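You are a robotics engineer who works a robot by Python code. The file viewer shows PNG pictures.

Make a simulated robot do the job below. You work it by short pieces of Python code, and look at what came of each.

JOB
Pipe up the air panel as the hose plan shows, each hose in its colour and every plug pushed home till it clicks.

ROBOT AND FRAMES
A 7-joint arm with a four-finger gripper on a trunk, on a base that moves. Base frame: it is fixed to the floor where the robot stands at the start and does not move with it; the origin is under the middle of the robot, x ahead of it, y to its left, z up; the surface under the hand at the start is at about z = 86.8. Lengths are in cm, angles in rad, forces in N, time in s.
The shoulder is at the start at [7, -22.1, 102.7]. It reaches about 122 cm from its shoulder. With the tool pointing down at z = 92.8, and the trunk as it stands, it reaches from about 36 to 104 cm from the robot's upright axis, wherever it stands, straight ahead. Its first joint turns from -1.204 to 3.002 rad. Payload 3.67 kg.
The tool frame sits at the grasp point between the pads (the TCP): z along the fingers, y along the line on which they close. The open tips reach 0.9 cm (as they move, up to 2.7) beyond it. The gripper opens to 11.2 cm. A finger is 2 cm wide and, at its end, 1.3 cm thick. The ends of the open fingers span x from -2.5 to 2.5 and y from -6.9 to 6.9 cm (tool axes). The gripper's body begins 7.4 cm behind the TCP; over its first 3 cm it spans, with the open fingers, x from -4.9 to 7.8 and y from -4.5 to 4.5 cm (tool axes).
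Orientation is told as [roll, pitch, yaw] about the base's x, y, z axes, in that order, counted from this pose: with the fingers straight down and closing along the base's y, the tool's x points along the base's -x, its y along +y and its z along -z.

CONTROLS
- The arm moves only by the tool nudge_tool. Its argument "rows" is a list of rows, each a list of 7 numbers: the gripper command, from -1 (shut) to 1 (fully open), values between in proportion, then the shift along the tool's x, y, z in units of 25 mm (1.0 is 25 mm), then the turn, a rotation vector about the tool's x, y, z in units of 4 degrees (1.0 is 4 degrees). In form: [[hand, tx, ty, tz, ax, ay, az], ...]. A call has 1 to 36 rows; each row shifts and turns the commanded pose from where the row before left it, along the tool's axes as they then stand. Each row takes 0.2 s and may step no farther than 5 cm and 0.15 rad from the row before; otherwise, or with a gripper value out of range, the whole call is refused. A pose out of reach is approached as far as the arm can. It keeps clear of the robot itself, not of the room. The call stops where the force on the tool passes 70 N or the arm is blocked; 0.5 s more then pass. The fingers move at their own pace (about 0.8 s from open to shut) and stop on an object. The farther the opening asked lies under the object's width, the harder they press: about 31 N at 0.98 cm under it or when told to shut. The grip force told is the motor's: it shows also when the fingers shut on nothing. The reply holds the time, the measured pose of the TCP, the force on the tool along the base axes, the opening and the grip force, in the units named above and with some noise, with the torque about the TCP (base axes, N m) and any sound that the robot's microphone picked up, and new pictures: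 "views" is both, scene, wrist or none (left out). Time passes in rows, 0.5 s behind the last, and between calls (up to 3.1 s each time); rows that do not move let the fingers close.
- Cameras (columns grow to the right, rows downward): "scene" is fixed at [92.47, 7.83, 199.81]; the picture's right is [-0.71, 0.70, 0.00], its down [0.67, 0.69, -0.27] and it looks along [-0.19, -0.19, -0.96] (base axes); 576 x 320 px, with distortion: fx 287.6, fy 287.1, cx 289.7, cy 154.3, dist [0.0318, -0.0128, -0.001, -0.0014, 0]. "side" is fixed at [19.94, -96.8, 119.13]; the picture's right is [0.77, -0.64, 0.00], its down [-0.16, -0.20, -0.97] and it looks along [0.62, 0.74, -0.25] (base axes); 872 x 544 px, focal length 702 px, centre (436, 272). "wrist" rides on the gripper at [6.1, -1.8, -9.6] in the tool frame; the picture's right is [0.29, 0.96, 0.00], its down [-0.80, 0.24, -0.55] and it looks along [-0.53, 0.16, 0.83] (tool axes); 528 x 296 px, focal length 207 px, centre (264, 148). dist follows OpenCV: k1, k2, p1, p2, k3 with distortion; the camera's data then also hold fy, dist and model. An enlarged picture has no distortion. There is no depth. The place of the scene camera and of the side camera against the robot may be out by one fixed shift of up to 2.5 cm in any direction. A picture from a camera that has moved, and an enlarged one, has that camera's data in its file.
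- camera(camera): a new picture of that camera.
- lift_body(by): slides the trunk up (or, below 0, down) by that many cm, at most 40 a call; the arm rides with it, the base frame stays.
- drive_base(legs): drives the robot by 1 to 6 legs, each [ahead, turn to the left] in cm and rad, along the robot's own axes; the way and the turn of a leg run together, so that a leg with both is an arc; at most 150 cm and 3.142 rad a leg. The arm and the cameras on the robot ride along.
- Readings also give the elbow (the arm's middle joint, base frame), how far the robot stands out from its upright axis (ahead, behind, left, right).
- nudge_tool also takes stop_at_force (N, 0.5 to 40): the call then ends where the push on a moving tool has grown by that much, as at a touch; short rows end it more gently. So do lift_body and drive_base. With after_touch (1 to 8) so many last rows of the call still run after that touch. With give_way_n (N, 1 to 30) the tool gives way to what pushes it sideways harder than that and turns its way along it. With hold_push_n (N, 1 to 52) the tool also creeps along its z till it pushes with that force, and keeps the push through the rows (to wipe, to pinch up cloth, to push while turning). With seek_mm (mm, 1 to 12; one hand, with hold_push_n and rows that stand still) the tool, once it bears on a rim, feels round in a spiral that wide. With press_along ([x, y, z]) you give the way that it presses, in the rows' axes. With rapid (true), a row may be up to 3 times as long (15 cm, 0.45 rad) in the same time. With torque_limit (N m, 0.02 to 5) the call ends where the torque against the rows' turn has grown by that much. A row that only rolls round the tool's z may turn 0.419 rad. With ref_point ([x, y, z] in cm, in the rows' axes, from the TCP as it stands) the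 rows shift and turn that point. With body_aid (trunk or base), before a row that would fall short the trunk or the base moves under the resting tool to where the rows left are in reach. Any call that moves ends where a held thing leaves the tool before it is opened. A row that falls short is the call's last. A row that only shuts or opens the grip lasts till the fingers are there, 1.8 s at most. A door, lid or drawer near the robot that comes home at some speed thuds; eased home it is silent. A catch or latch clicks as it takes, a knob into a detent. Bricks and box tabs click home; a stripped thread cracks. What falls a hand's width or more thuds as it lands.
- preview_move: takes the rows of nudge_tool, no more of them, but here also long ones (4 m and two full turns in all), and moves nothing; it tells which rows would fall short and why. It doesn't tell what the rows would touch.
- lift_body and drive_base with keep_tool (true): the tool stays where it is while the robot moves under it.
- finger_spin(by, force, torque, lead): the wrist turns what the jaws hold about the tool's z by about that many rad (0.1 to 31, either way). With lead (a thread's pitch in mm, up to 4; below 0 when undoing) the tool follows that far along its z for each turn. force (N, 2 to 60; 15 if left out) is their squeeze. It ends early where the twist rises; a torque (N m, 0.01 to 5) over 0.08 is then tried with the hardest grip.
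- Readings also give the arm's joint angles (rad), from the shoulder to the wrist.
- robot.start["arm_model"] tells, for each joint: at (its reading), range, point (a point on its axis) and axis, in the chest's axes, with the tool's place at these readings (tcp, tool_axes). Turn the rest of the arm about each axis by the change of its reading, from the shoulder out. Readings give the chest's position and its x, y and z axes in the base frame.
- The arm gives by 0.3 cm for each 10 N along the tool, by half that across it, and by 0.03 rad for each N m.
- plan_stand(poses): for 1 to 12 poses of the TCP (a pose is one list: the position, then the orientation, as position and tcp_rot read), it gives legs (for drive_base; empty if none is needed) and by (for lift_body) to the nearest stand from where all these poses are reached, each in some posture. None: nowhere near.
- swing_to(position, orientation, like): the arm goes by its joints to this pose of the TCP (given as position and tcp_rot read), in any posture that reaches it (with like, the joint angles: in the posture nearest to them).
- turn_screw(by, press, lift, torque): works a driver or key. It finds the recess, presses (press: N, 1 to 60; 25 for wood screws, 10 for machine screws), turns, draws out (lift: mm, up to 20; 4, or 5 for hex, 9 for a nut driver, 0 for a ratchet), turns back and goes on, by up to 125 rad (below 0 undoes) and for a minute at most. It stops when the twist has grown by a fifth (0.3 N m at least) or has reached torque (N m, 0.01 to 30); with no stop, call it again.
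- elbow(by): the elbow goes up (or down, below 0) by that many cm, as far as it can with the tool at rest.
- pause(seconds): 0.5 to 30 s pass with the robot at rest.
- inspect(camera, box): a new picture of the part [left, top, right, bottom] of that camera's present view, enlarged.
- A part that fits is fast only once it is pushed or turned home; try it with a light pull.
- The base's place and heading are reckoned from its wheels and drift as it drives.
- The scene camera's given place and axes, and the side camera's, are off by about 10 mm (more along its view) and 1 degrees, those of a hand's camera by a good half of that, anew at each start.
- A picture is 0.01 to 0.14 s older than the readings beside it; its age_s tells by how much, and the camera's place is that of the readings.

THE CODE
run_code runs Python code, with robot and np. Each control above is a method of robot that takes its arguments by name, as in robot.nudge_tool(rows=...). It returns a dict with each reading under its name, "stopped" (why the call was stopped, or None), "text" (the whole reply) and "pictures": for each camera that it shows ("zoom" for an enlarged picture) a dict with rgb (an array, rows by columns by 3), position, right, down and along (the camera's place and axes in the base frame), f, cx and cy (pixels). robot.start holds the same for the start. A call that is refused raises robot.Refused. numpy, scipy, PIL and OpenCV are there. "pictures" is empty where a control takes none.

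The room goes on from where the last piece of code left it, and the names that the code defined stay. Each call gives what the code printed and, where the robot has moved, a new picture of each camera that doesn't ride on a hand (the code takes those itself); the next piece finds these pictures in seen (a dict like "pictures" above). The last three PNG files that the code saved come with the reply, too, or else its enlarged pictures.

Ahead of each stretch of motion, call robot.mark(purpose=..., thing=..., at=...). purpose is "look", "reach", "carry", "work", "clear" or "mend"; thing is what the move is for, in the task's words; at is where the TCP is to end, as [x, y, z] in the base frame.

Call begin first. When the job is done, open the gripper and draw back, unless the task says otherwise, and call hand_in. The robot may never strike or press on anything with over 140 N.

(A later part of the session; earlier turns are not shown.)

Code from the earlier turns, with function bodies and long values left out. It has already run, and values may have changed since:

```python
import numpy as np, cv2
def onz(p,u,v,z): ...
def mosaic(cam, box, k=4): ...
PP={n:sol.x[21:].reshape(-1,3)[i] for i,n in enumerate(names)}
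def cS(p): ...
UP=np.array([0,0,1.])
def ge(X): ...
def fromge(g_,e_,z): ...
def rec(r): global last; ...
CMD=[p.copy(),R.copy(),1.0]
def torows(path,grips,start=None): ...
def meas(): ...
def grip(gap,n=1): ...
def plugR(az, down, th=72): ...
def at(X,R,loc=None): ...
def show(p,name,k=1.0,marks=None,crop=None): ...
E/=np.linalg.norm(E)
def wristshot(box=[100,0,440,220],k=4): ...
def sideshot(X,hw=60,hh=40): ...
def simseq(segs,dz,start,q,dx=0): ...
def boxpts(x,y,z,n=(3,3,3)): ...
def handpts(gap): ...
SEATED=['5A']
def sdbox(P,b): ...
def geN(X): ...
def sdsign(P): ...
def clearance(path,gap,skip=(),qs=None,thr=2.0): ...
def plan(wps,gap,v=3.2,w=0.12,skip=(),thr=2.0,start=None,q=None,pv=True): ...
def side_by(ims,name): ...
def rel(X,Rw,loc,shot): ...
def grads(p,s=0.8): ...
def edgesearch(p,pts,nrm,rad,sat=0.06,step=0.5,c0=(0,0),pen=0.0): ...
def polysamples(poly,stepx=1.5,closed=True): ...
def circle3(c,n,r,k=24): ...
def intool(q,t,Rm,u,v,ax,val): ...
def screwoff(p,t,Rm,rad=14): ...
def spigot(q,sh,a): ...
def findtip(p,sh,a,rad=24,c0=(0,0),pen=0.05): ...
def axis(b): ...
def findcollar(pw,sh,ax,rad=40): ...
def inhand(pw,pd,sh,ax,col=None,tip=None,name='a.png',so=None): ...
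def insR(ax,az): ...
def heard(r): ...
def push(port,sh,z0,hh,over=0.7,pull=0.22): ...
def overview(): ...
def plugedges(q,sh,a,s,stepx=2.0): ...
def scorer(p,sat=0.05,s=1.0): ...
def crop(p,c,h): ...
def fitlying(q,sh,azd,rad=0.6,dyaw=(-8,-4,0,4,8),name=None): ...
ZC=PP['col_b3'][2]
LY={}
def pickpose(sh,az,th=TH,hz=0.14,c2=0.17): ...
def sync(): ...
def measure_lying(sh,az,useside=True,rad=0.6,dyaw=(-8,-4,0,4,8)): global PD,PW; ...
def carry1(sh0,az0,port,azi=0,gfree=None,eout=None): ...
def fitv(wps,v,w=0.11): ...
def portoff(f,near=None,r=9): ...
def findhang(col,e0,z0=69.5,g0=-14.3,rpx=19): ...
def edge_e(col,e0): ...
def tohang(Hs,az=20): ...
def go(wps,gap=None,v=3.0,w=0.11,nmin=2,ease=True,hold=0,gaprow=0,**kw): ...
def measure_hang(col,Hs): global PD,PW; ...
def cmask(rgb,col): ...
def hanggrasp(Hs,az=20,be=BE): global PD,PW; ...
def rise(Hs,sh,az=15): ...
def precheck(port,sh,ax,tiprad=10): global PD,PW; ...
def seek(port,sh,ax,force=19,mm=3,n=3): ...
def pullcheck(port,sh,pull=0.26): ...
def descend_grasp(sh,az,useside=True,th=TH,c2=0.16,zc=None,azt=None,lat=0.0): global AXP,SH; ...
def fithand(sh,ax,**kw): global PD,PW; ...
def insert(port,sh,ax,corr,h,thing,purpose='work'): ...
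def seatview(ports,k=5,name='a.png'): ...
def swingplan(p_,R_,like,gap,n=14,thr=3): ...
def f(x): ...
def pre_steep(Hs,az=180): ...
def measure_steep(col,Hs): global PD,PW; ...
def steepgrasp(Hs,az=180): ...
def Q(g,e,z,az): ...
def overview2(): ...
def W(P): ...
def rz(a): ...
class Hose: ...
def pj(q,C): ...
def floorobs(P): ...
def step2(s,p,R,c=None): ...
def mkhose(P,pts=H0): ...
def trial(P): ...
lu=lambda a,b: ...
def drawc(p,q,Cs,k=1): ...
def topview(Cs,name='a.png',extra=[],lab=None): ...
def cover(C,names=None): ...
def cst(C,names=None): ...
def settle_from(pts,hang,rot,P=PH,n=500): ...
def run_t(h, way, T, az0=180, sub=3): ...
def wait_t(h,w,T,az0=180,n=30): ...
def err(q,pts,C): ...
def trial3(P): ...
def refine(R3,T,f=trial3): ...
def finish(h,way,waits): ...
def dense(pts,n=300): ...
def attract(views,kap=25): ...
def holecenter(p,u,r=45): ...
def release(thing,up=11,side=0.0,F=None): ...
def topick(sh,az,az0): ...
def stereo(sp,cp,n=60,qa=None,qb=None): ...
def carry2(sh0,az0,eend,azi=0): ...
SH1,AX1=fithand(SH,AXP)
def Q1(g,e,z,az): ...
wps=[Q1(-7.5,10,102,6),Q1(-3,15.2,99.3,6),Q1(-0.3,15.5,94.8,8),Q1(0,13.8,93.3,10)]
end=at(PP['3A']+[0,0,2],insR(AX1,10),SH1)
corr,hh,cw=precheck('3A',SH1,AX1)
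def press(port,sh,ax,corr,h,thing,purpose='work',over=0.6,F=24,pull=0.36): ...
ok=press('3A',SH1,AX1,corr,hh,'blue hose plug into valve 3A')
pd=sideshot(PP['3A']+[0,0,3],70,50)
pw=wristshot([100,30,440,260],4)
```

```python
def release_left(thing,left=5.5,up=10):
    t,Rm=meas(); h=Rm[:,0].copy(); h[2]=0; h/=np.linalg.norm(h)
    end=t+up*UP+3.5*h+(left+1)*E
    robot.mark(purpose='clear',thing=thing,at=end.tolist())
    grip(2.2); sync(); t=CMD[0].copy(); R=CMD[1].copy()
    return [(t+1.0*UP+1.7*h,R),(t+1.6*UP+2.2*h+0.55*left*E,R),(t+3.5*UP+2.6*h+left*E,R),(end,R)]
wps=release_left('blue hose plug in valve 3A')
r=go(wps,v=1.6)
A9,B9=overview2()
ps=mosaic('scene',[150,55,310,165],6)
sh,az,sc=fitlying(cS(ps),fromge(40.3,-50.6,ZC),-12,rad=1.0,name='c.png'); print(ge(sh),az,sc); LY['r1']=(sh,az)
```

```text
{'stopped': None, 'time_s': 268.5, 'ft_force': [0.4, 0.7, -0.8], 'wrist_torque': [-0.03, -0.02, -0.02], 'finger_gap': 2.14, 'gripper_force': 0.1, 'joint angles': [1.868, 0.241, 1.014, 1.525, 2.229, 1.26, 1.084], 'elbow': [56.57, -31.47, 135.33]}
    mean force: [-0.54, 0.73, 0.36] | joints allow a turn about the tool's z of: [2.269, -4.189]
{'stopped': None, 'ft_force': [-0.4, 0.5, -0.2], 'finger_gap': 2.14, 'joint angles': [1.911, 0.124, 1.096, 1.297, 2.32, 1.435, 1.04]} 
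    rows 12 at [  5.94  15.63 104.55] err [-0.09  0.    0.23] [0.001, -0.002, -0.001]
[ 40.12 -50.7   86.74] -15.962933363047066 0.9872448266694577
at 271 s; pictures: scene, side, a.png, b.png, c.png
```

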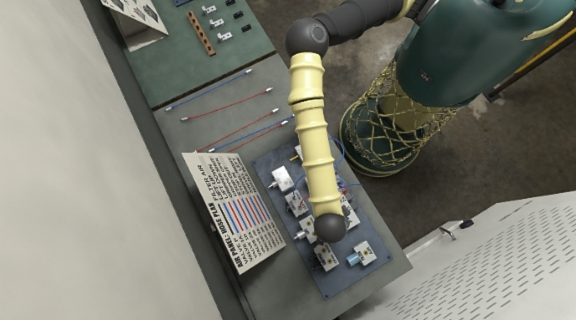

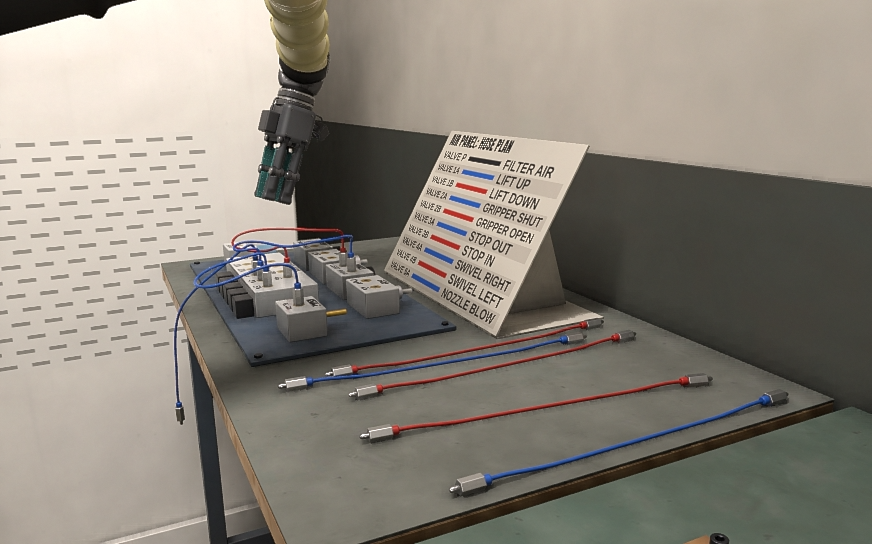

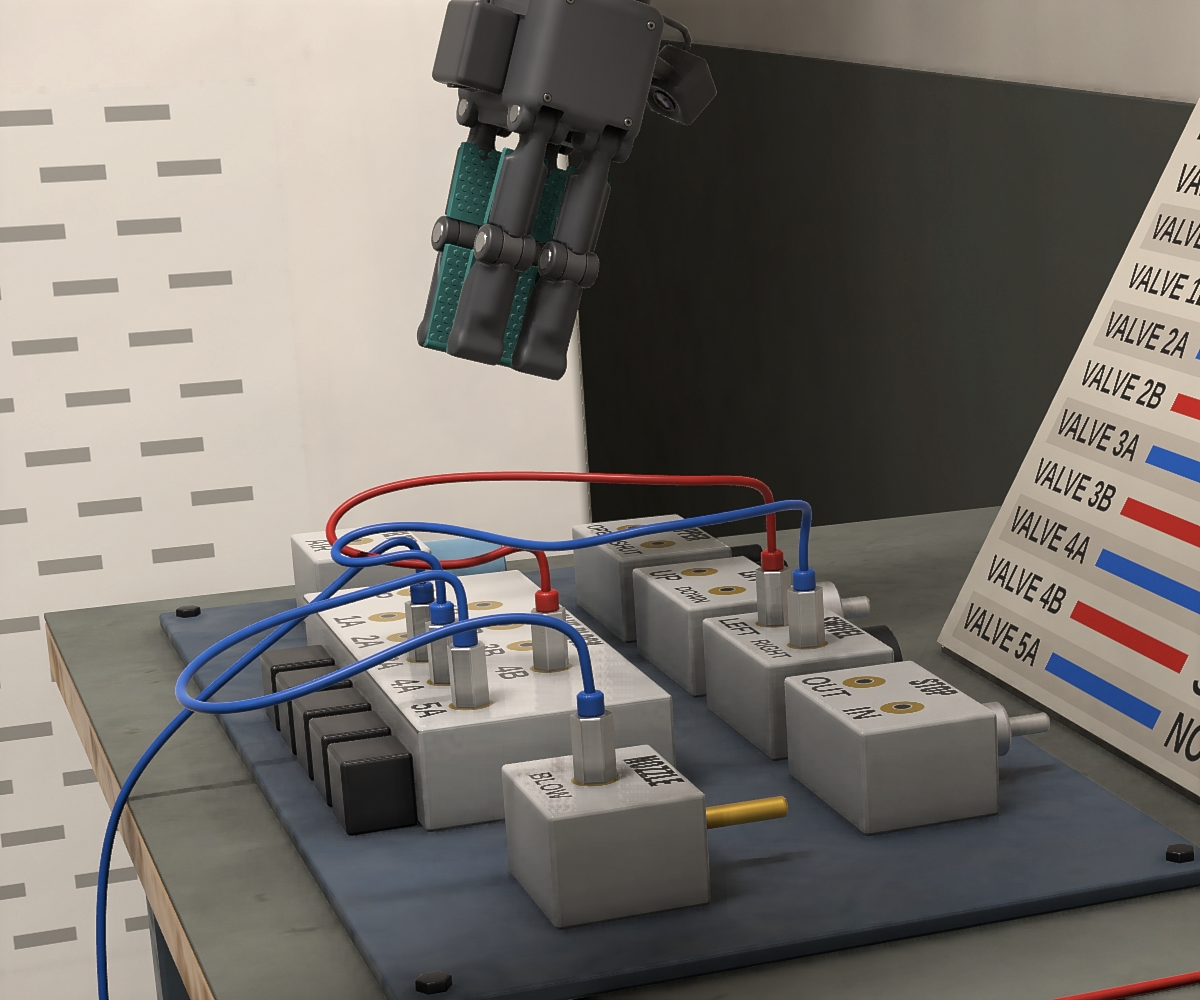

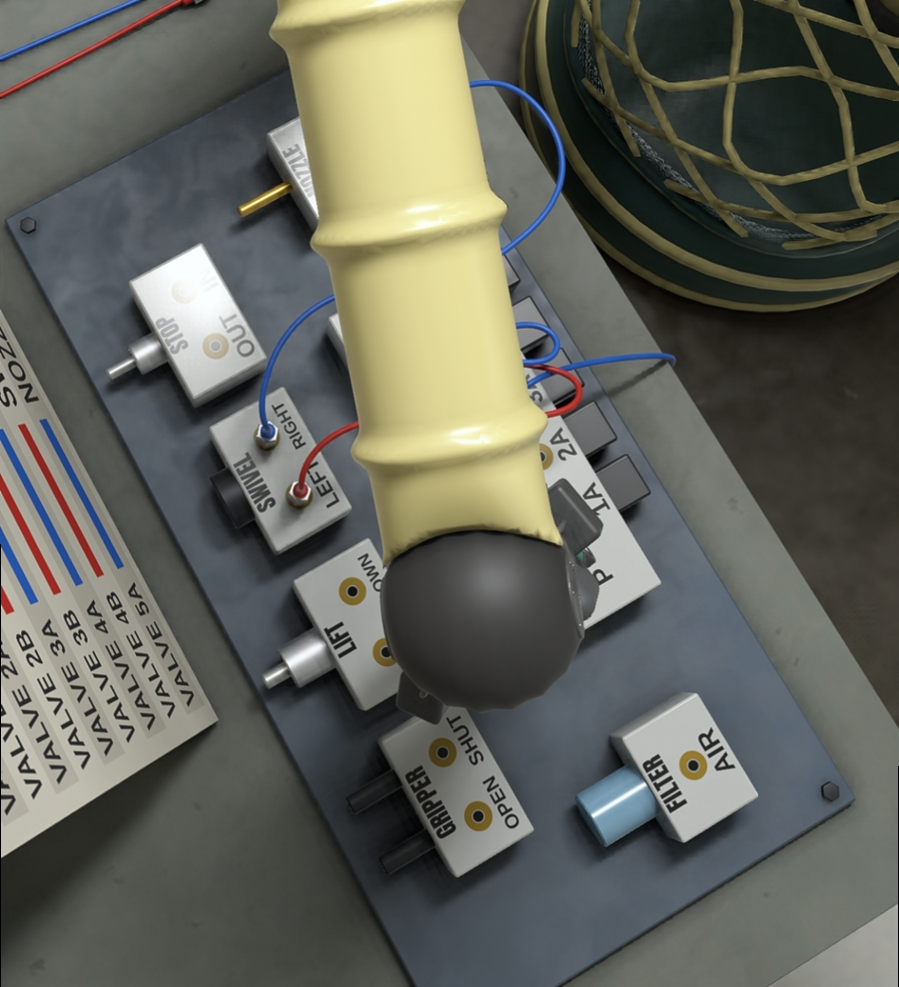

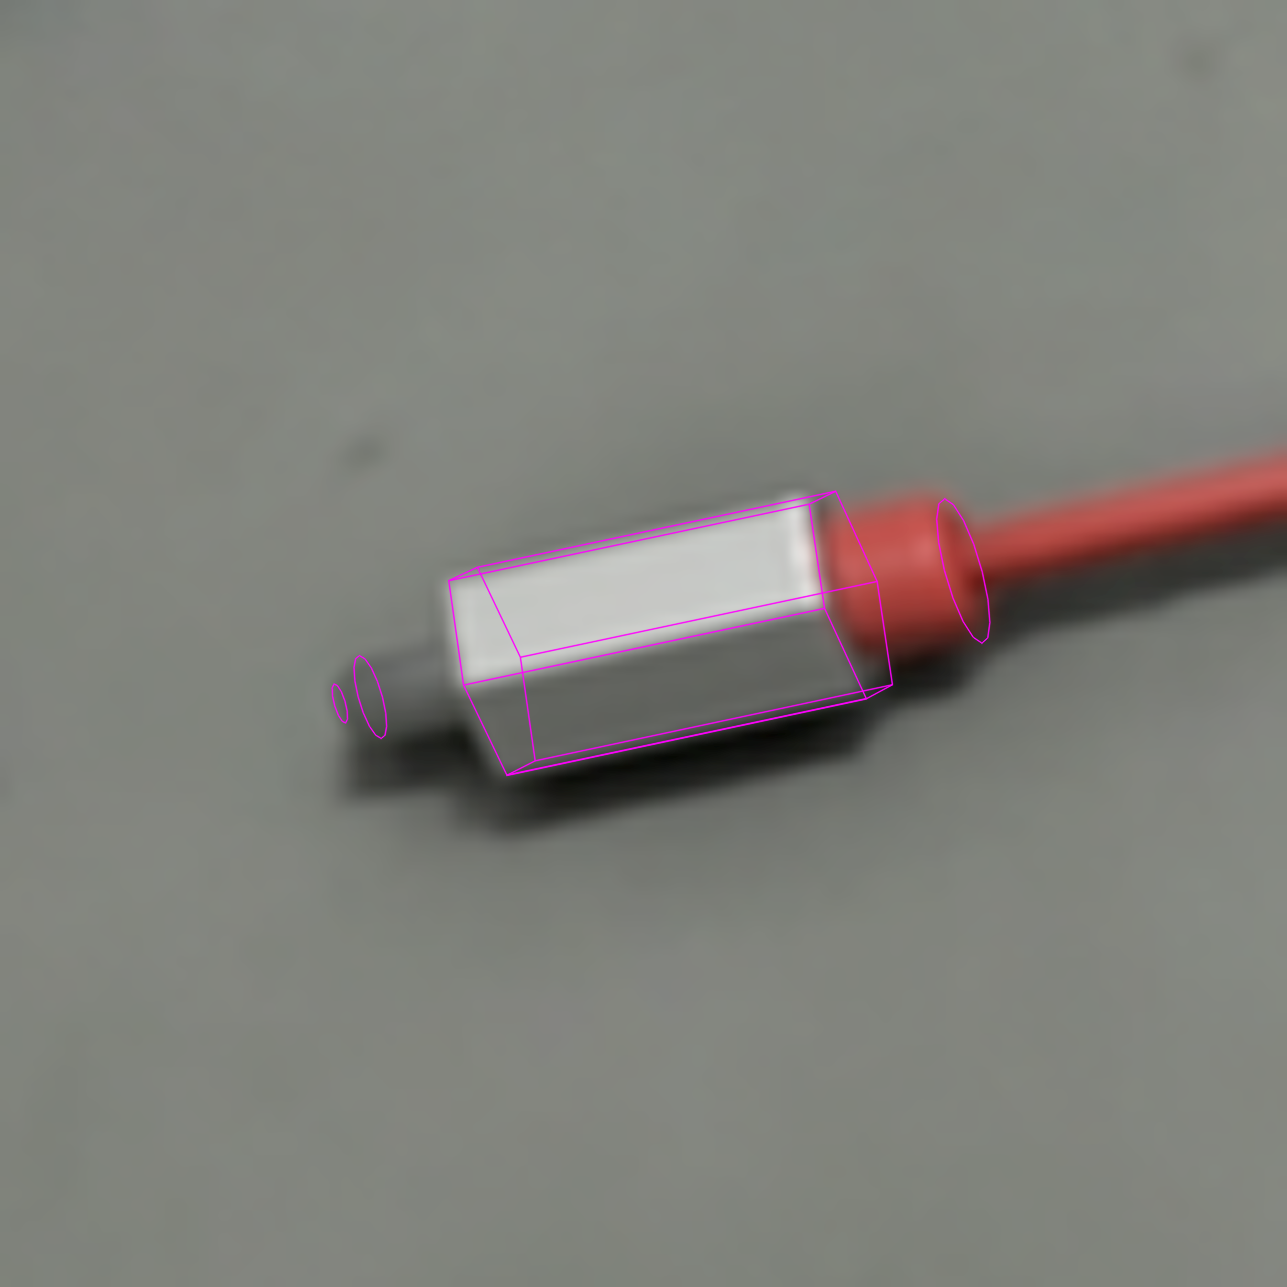

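```python
print('near plug',ge(onz(cS(ps),1015/1.4,283/1.4,ZC)))
wps=topick(sh,az,10); v=fitv(wps,3.3,0.12); plan(wps,2.4,v=v,w=0.12)
robot.mark(purpose='reach',thing='red hose for valve 3B, first plug',at=pickpose(sh,az)[0].tolist())
```

```text
near plug [ -0.33 -45.14  86.74]
28 rows; end q [1.84 0.96 0.67 1.63 0.09 0.98 2.19] margin 0.55 j 2 err 0.0 step 0.21 min|q6| 0.94 elb [ 38. -64. 128.]
   near: {('finger', 'table'): (1.94, 27)}
    every row is in reach
at 271 s; pictures: scene, side
```

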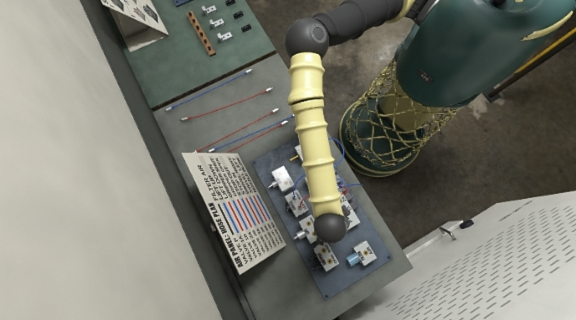

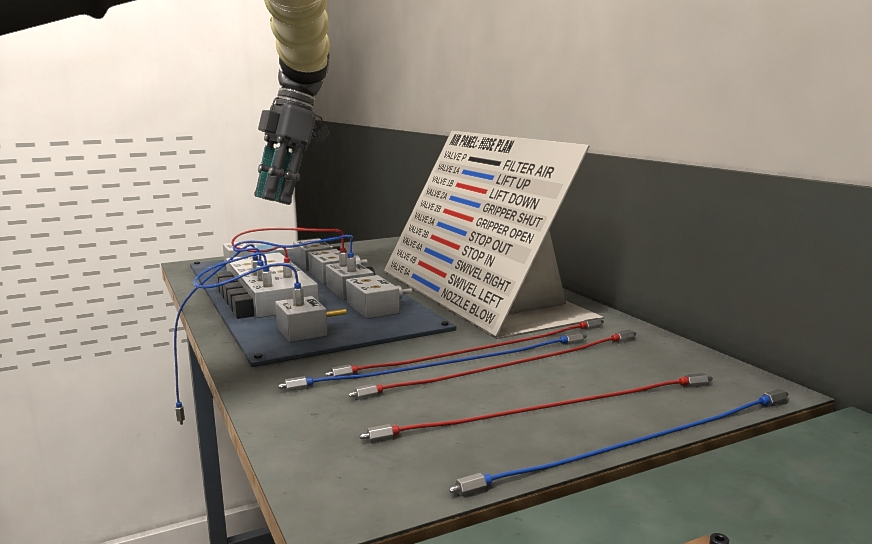

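```python
r=go(wps,gap=2.4,v=v,w=0.12)
sh,az,sc=measure_lying(sh,az); A9,B9=overview2()
```

```text
{'stopped': None, 'ft_force': [-0.3, -0.8, -0.1], 'finger_gap': 2.35, 'joint angles': [1.843, 0.963, 0.674, 1.627, 0.091, 0.977, 2.18]} 
    rows 28 at [ 36.94 -49.65  91.37] err [0.13 0.08 0.18] [0.002, -0.003, 0.004]
screw [-4. -4.] 0.84 [-0.05  0.06  0.08]
plug [ 40.07 -50.63  86.74] -14.3 score 0.9
at 277 s; pictures: scene, side, a.png, b.png
```

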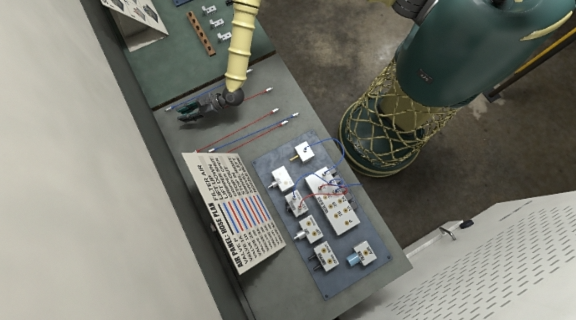

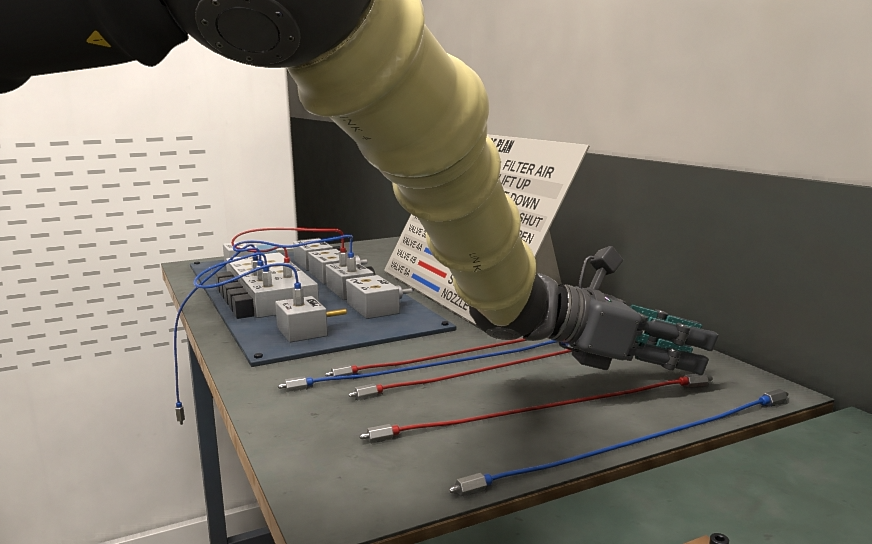

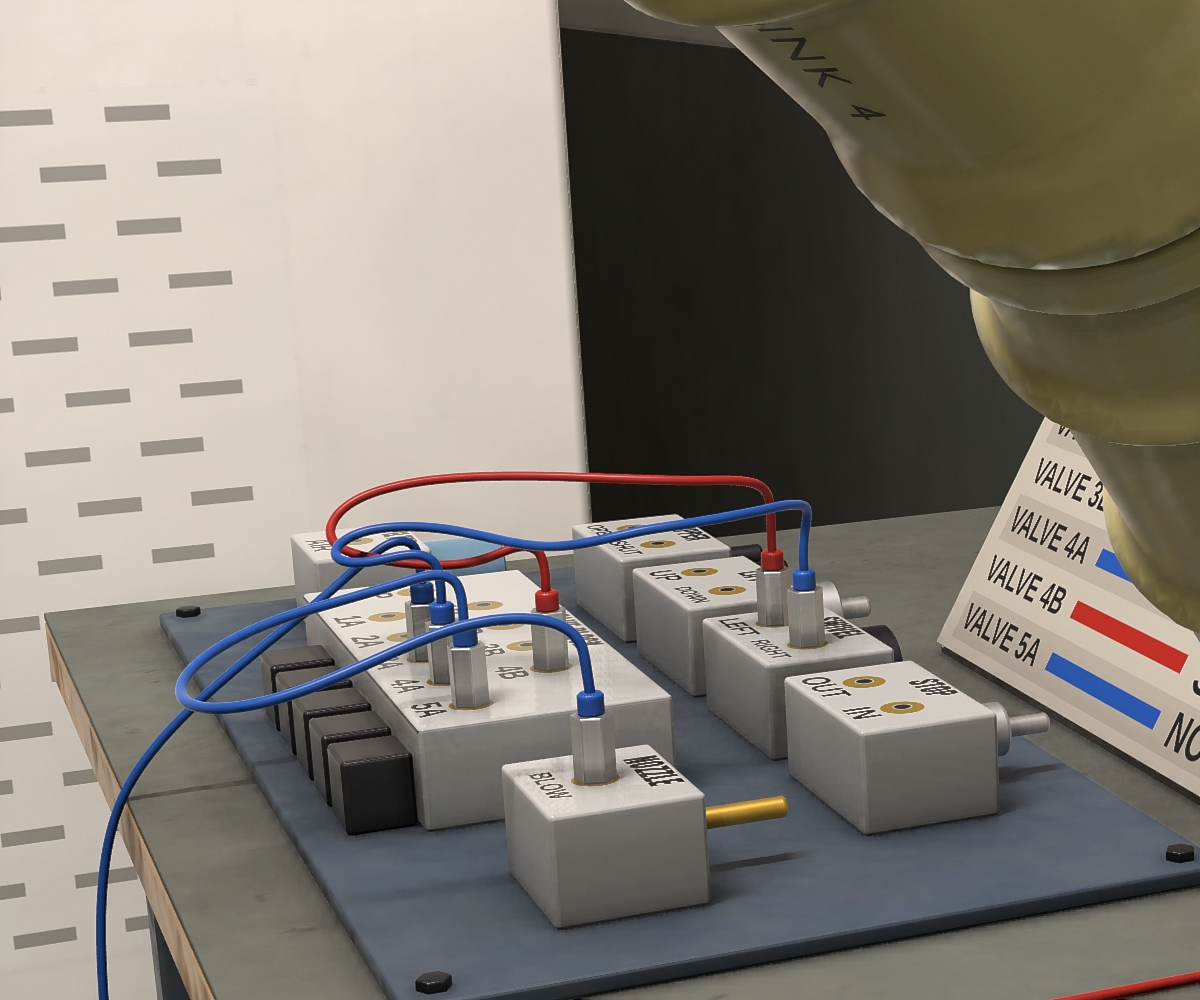

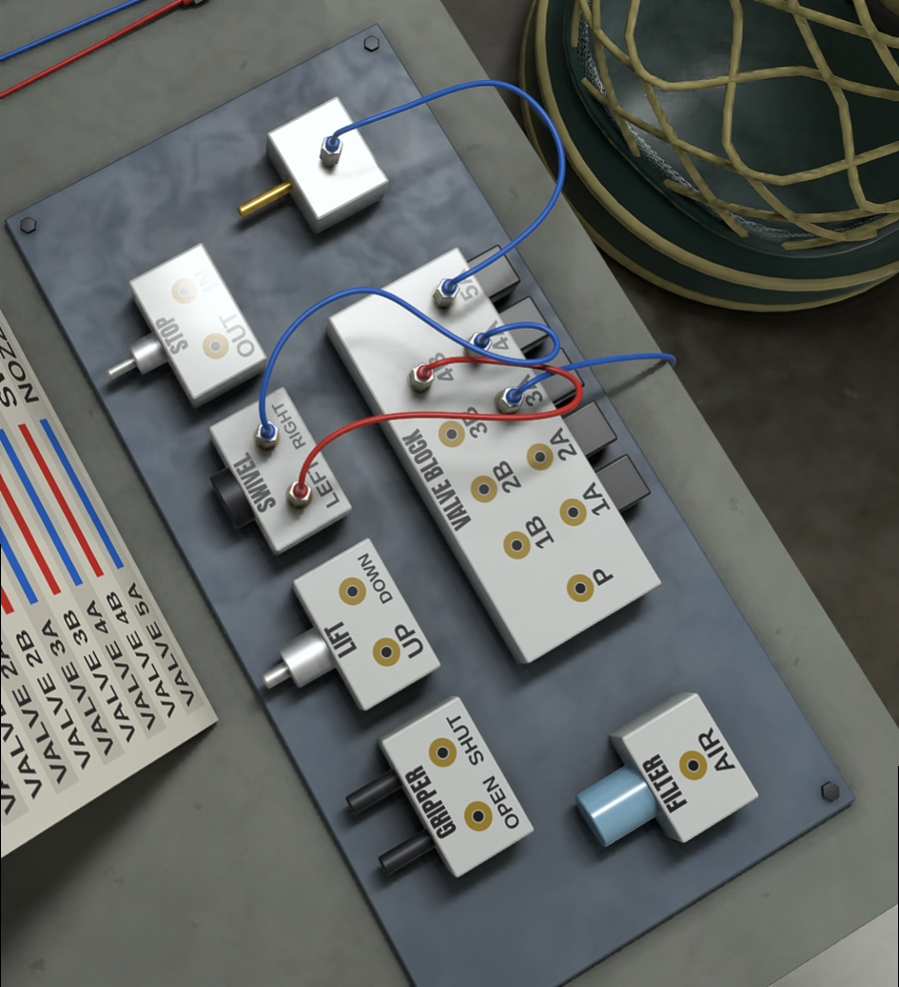

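```python
ok=descend_grasp(sh,az); print(ok)
def carry2(sh0,az0,eend,azi=0,azc=None,gout=-17):
    azc=az0 if azc is None else azc
    s=ge(sh0); a=np.array([np.cos(np.radians(azc)),np.sin(np.radians(azc))]); fr=s[:2]-39.5*a
    def P(xy,z,az,dn): return at(fromge(xy[0],xy[1],z),plugR(az,dn))
    w=[P(s[:2]-.5*a,90,az0,0),P(s[:2]-9*a,106,(az0+azc)/2,25),P(s[:2]-21*a,117.5,azc,48),P(fr+8*a,121.5,azc*.5,64),
      P((-12,min(fr[1]+17,-22)),120.5,3,78),P((gout,-7),113.5,2,87)]
    if eend>16: w.append(P((gout-.5,eend-8),108,azi,90))
    return w+[P((gout+2.5,eend),105,azi,90)]
if ok:
    wps=carry2(sh,az,13.5,-5,azc=-8); v=fitv(wps,3.2); plan(wps,1.5,v=v,w=0.11); print(v)
```

```text
{'stopped': None, 'ft_force': [0.4, 0.1, 0.3], 'finger_gap': 2.35, 'joint angles': [1.813, 0.962, 0.674, 1.607, 0.054, 0.956, 2.206]} 
    rows 6 at [ 36.99 -49.74  89.48] err [0.18 0.06 0.11] [0.0, 0.003, -0.005]
screw [-2.5  2.5] 0.83 [-0.05  0.02 -0.05]
plug [ 40.07 -50.55  86.74] -14.7 score 0.86
shoulder in tool [-1.55  0.01  3.92] C2 clear -0.01 axis over C1 0.5
NOT SHUT
False
at 280 s; pictures: scene, side, b.png, a.png
```

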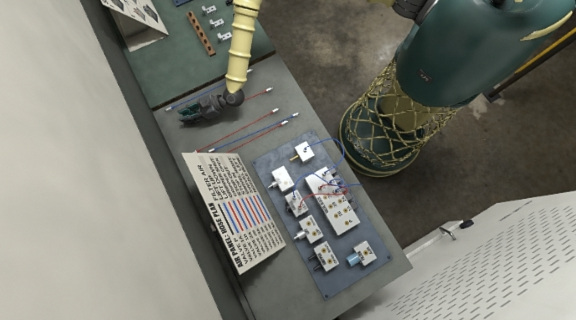

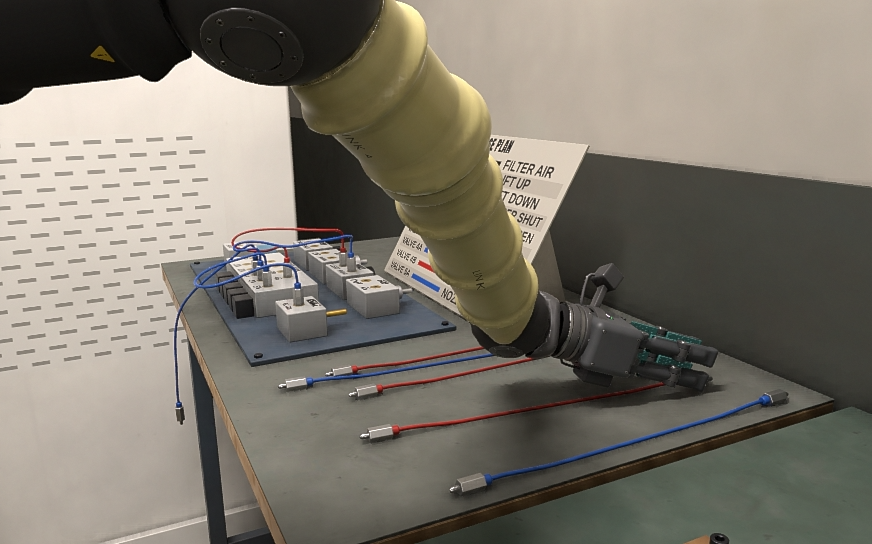

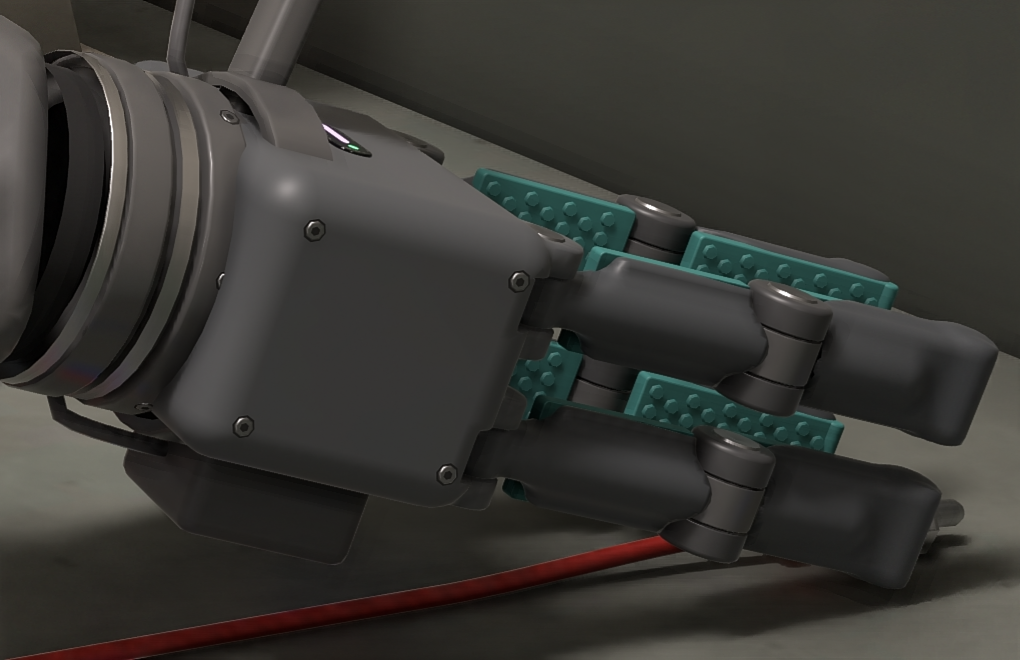

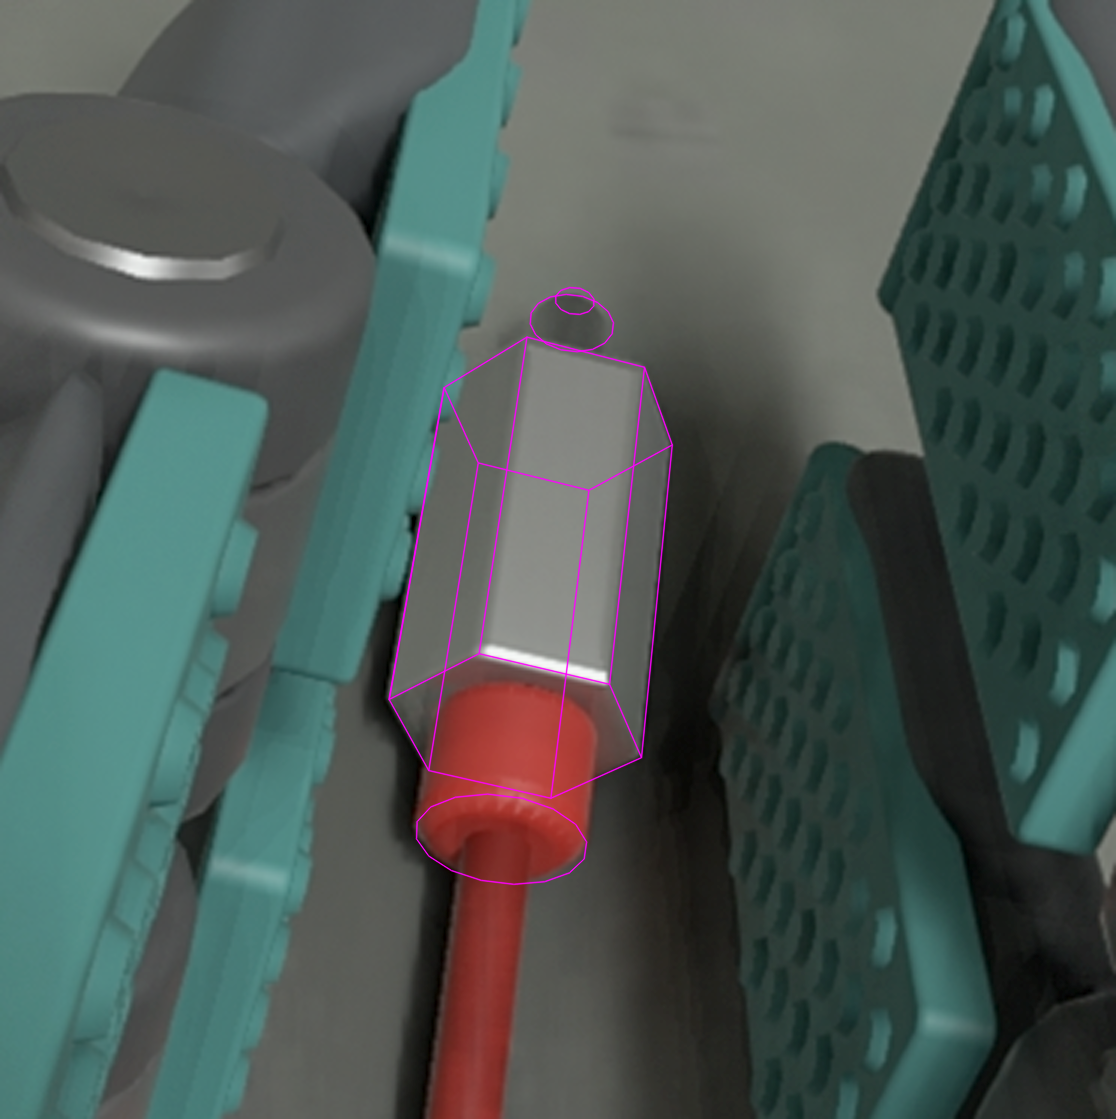

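```python
r=grip(0); SH=np.array([-1.52,0.04,4.0]); AXP=axis(np.radians(-18))
if 1.25<r['finger_gap']<1.6:
    wps=carry2(sh,az,13.5,-5,azc=-8); v=fitv(wps,3.2); plan(wps,1.5,v=v,w=0.11); print(v)
```

```text
{'stopped': None, 'time_s': 280.1, 'ft_force': [0.7, 0.9, -0.3], 'wrist_torque': [0.01, 0.0, 0.0], 'finger_gap': 1.53, 'gripper_force': 31.5, 'joint angles': [1.813, 0.963, 0.674, 1.609, 0.054, 0.956, 2.204], 'elbow': [38.71, -63.32, 126.72]}
    mean force: [-0.03, -0.1, 0.05] | joints allow a turn about the tool's z of: [1.222, -6.283]
36 rows; end q [2.24 0.13 0.93 1.79 2.59 1.05 1.39] margin 0.1 j 1 err 0.0 step 0.19 min|q6| 0.84 elb [ 49. -26. 153.]
   near: {('finger', 'table'): (1.35, 0)}
    every row is in reach
3.549999999999999
at 280 s; pictures: scene, side
```

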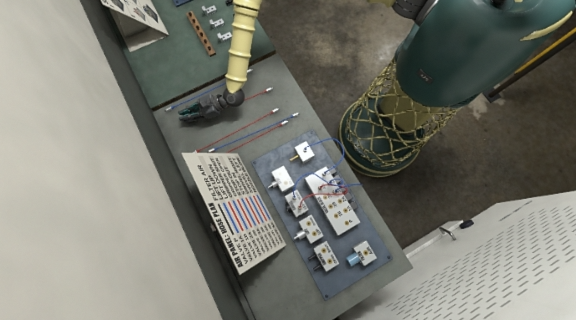

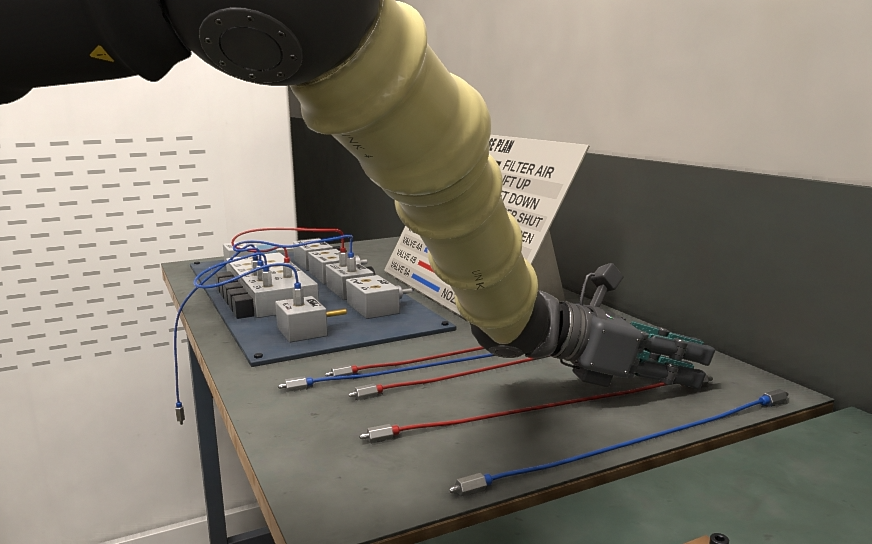

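```python
robot.mark(purpose='carry',thing='red hose, first plug to valve 3B',at=at(PP['3B']+[0,0,2],insR(AXP,-5))[0].tolist())
r=go(wps,v=v)
SH1,AX1=fithand(SH,AXP)
```

```text
{'stopped': None, 'ft_force': [0.5, -0.6, -0.5], 'finger_gap': 1.53, 'joint angles': [2.183, 0.168, 1.005, 1.785, 2.492, 1.093, 1.461]} 
    rows 36 at [-11.75  13.47 108.33] err [ 0.11  0.14 -0.01] [-0.004, -0.002, 0.002]
in hand [-1.61  0.03  4.09] angle -19.4 screw [ 5. -1.] [0.85 0.99 0.75] cost 0.94
at 290 s; pictures: scene, side, c.png
```

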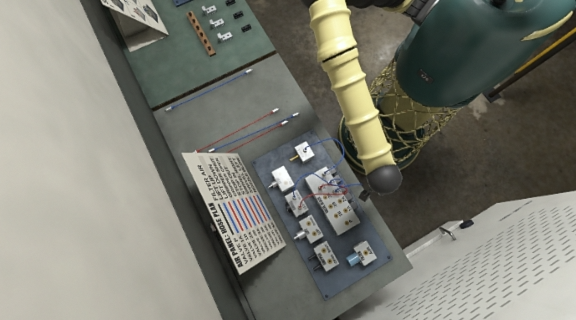

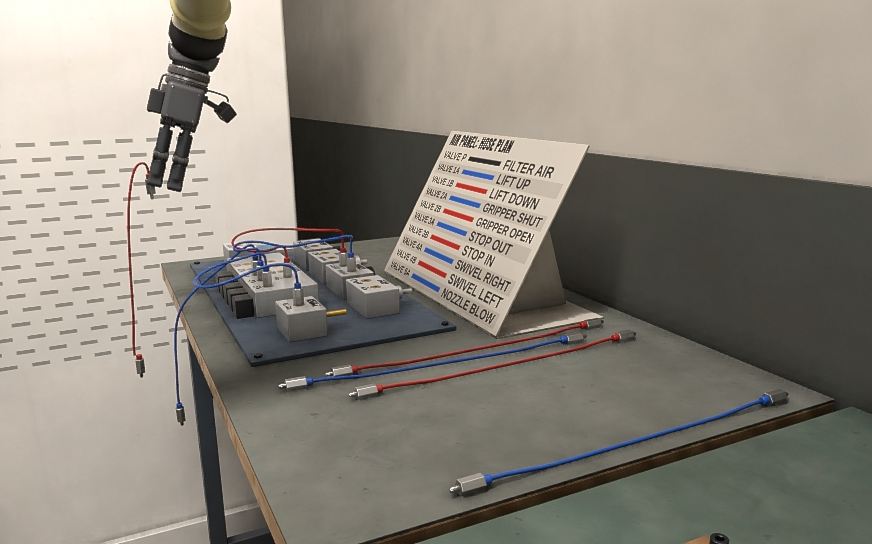

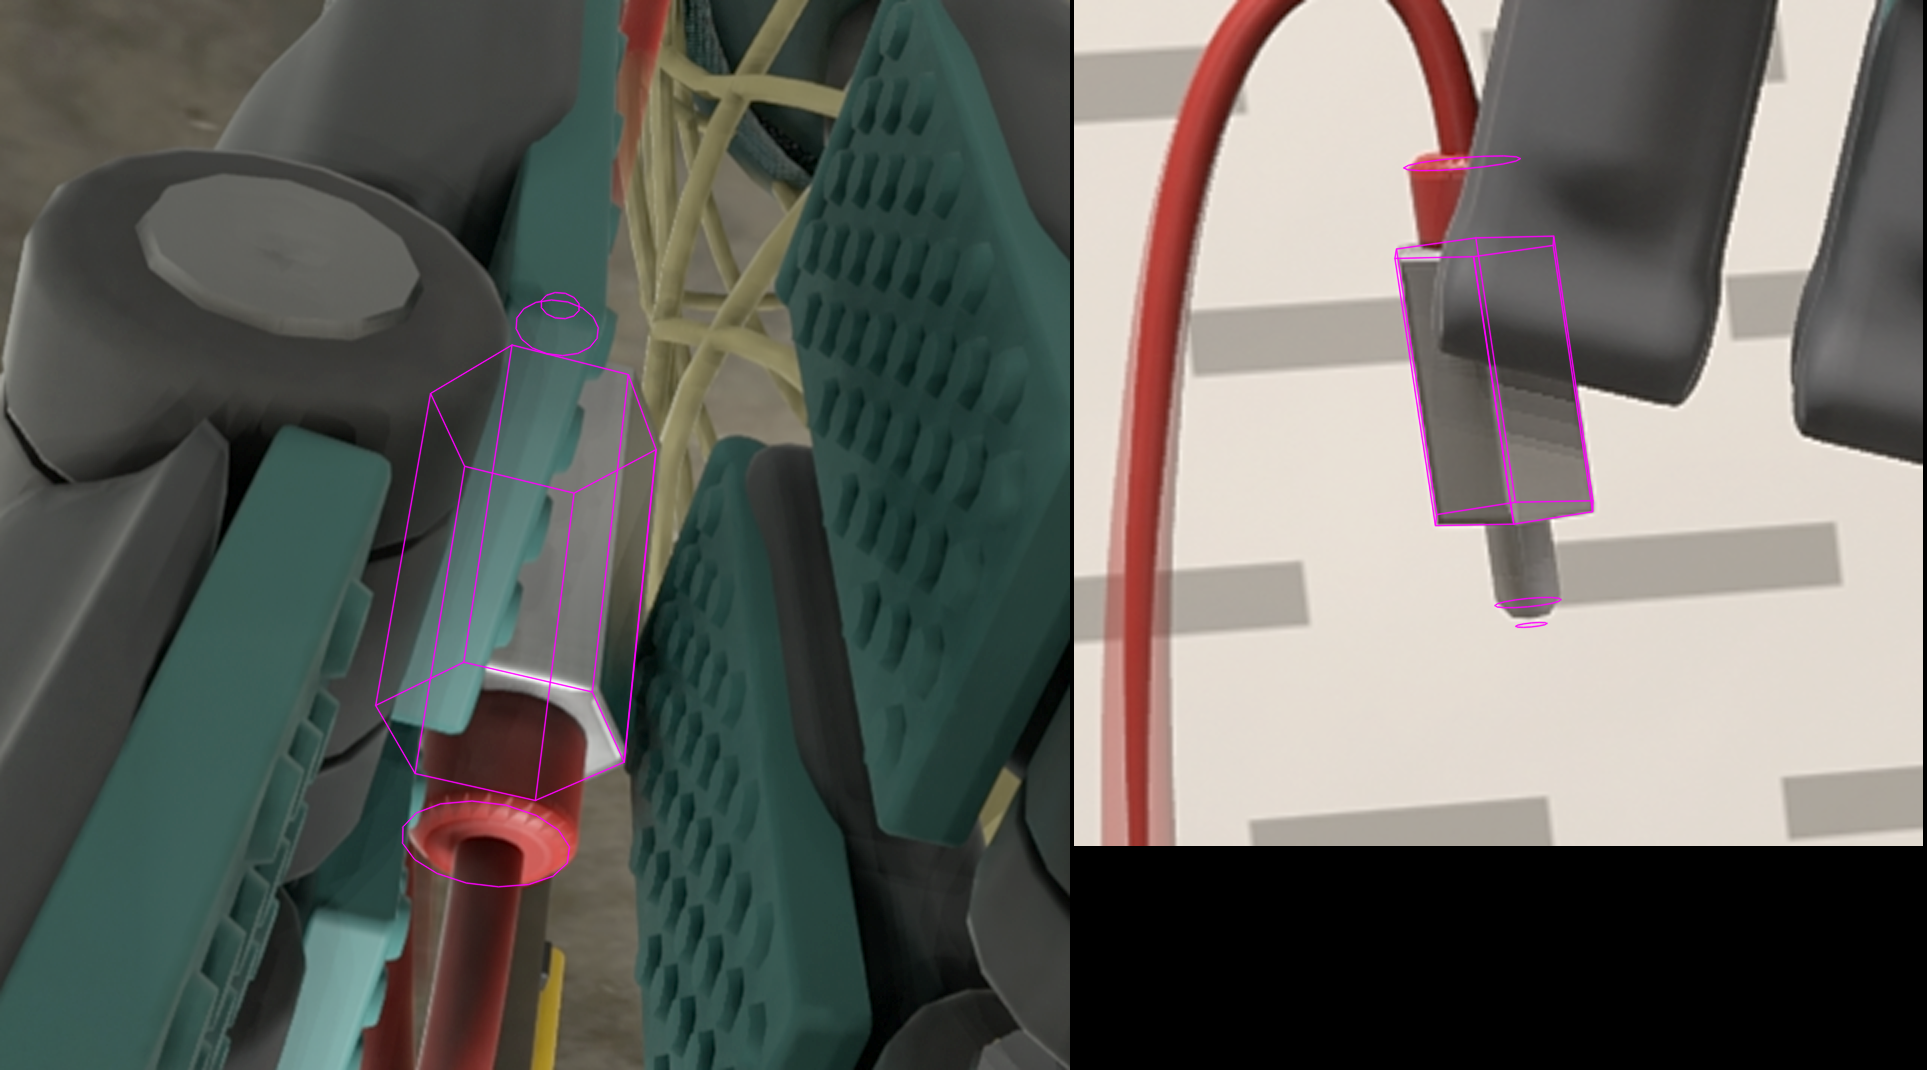

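```python
sync()
wps=[Q1(-8,14,101.5,-5),Q1(0,13.6,98,-5),Q1(3.8,12,94.4,-5),Q1(4.2,10,93.3,-5),at(PP['3B']+[0,0,2],insR(AX1,-5),SH1)]
plan(wps,1.5,v=1.6,thr=1.5)
r=go(wps,v=1.6)
corr,hh,cw=precheck('3B',SH1,AX1); print(cw)
```

```text
19 rows; end q [1.94 0.23 0.89 1.45 2.41 1.19 1.15] margin 0.37 j 5 err 0.0 step 0.03 min|q6| 1.1 elb [ 56. -31. 138.]
   near: {('finger', 'plug4B'): (1.17, 18)}
    every row is in reach
{'stopped': None, 'ft_force': [1.2, 0.4, -0.9], 'finger_gap': 1.53, 'joint angles': [1.937, 0.227, 0.895, 1.447, 2.41, 1.194, 1.15]} 
    rows 19 at [ 6.99  7.72 96.24] err [-0.08 -0.03 -0.13] [0.0, 0.003, 0.003]
ports seen {'1A': [-0.03, 0.01], '2B': [-0.02, 0.02], '1B': [-0.01, 0.01], 'P': [-0.01, 0.0]}
wrist: tip-port [-0.07 -0.05] tilt [-0.19  0.  ] screw [ 2.  -0.5] 0.81
side: lateral -0.01 (wrist says -0.04 ) n [ 0.89 -0.45] shoulder height 2.05 (arm says 1.9 ) score 0.73
correction [0.05 0.06]
[0.07 0.05]
at 299 s; pictures: scene, side, b.png, a.png
```

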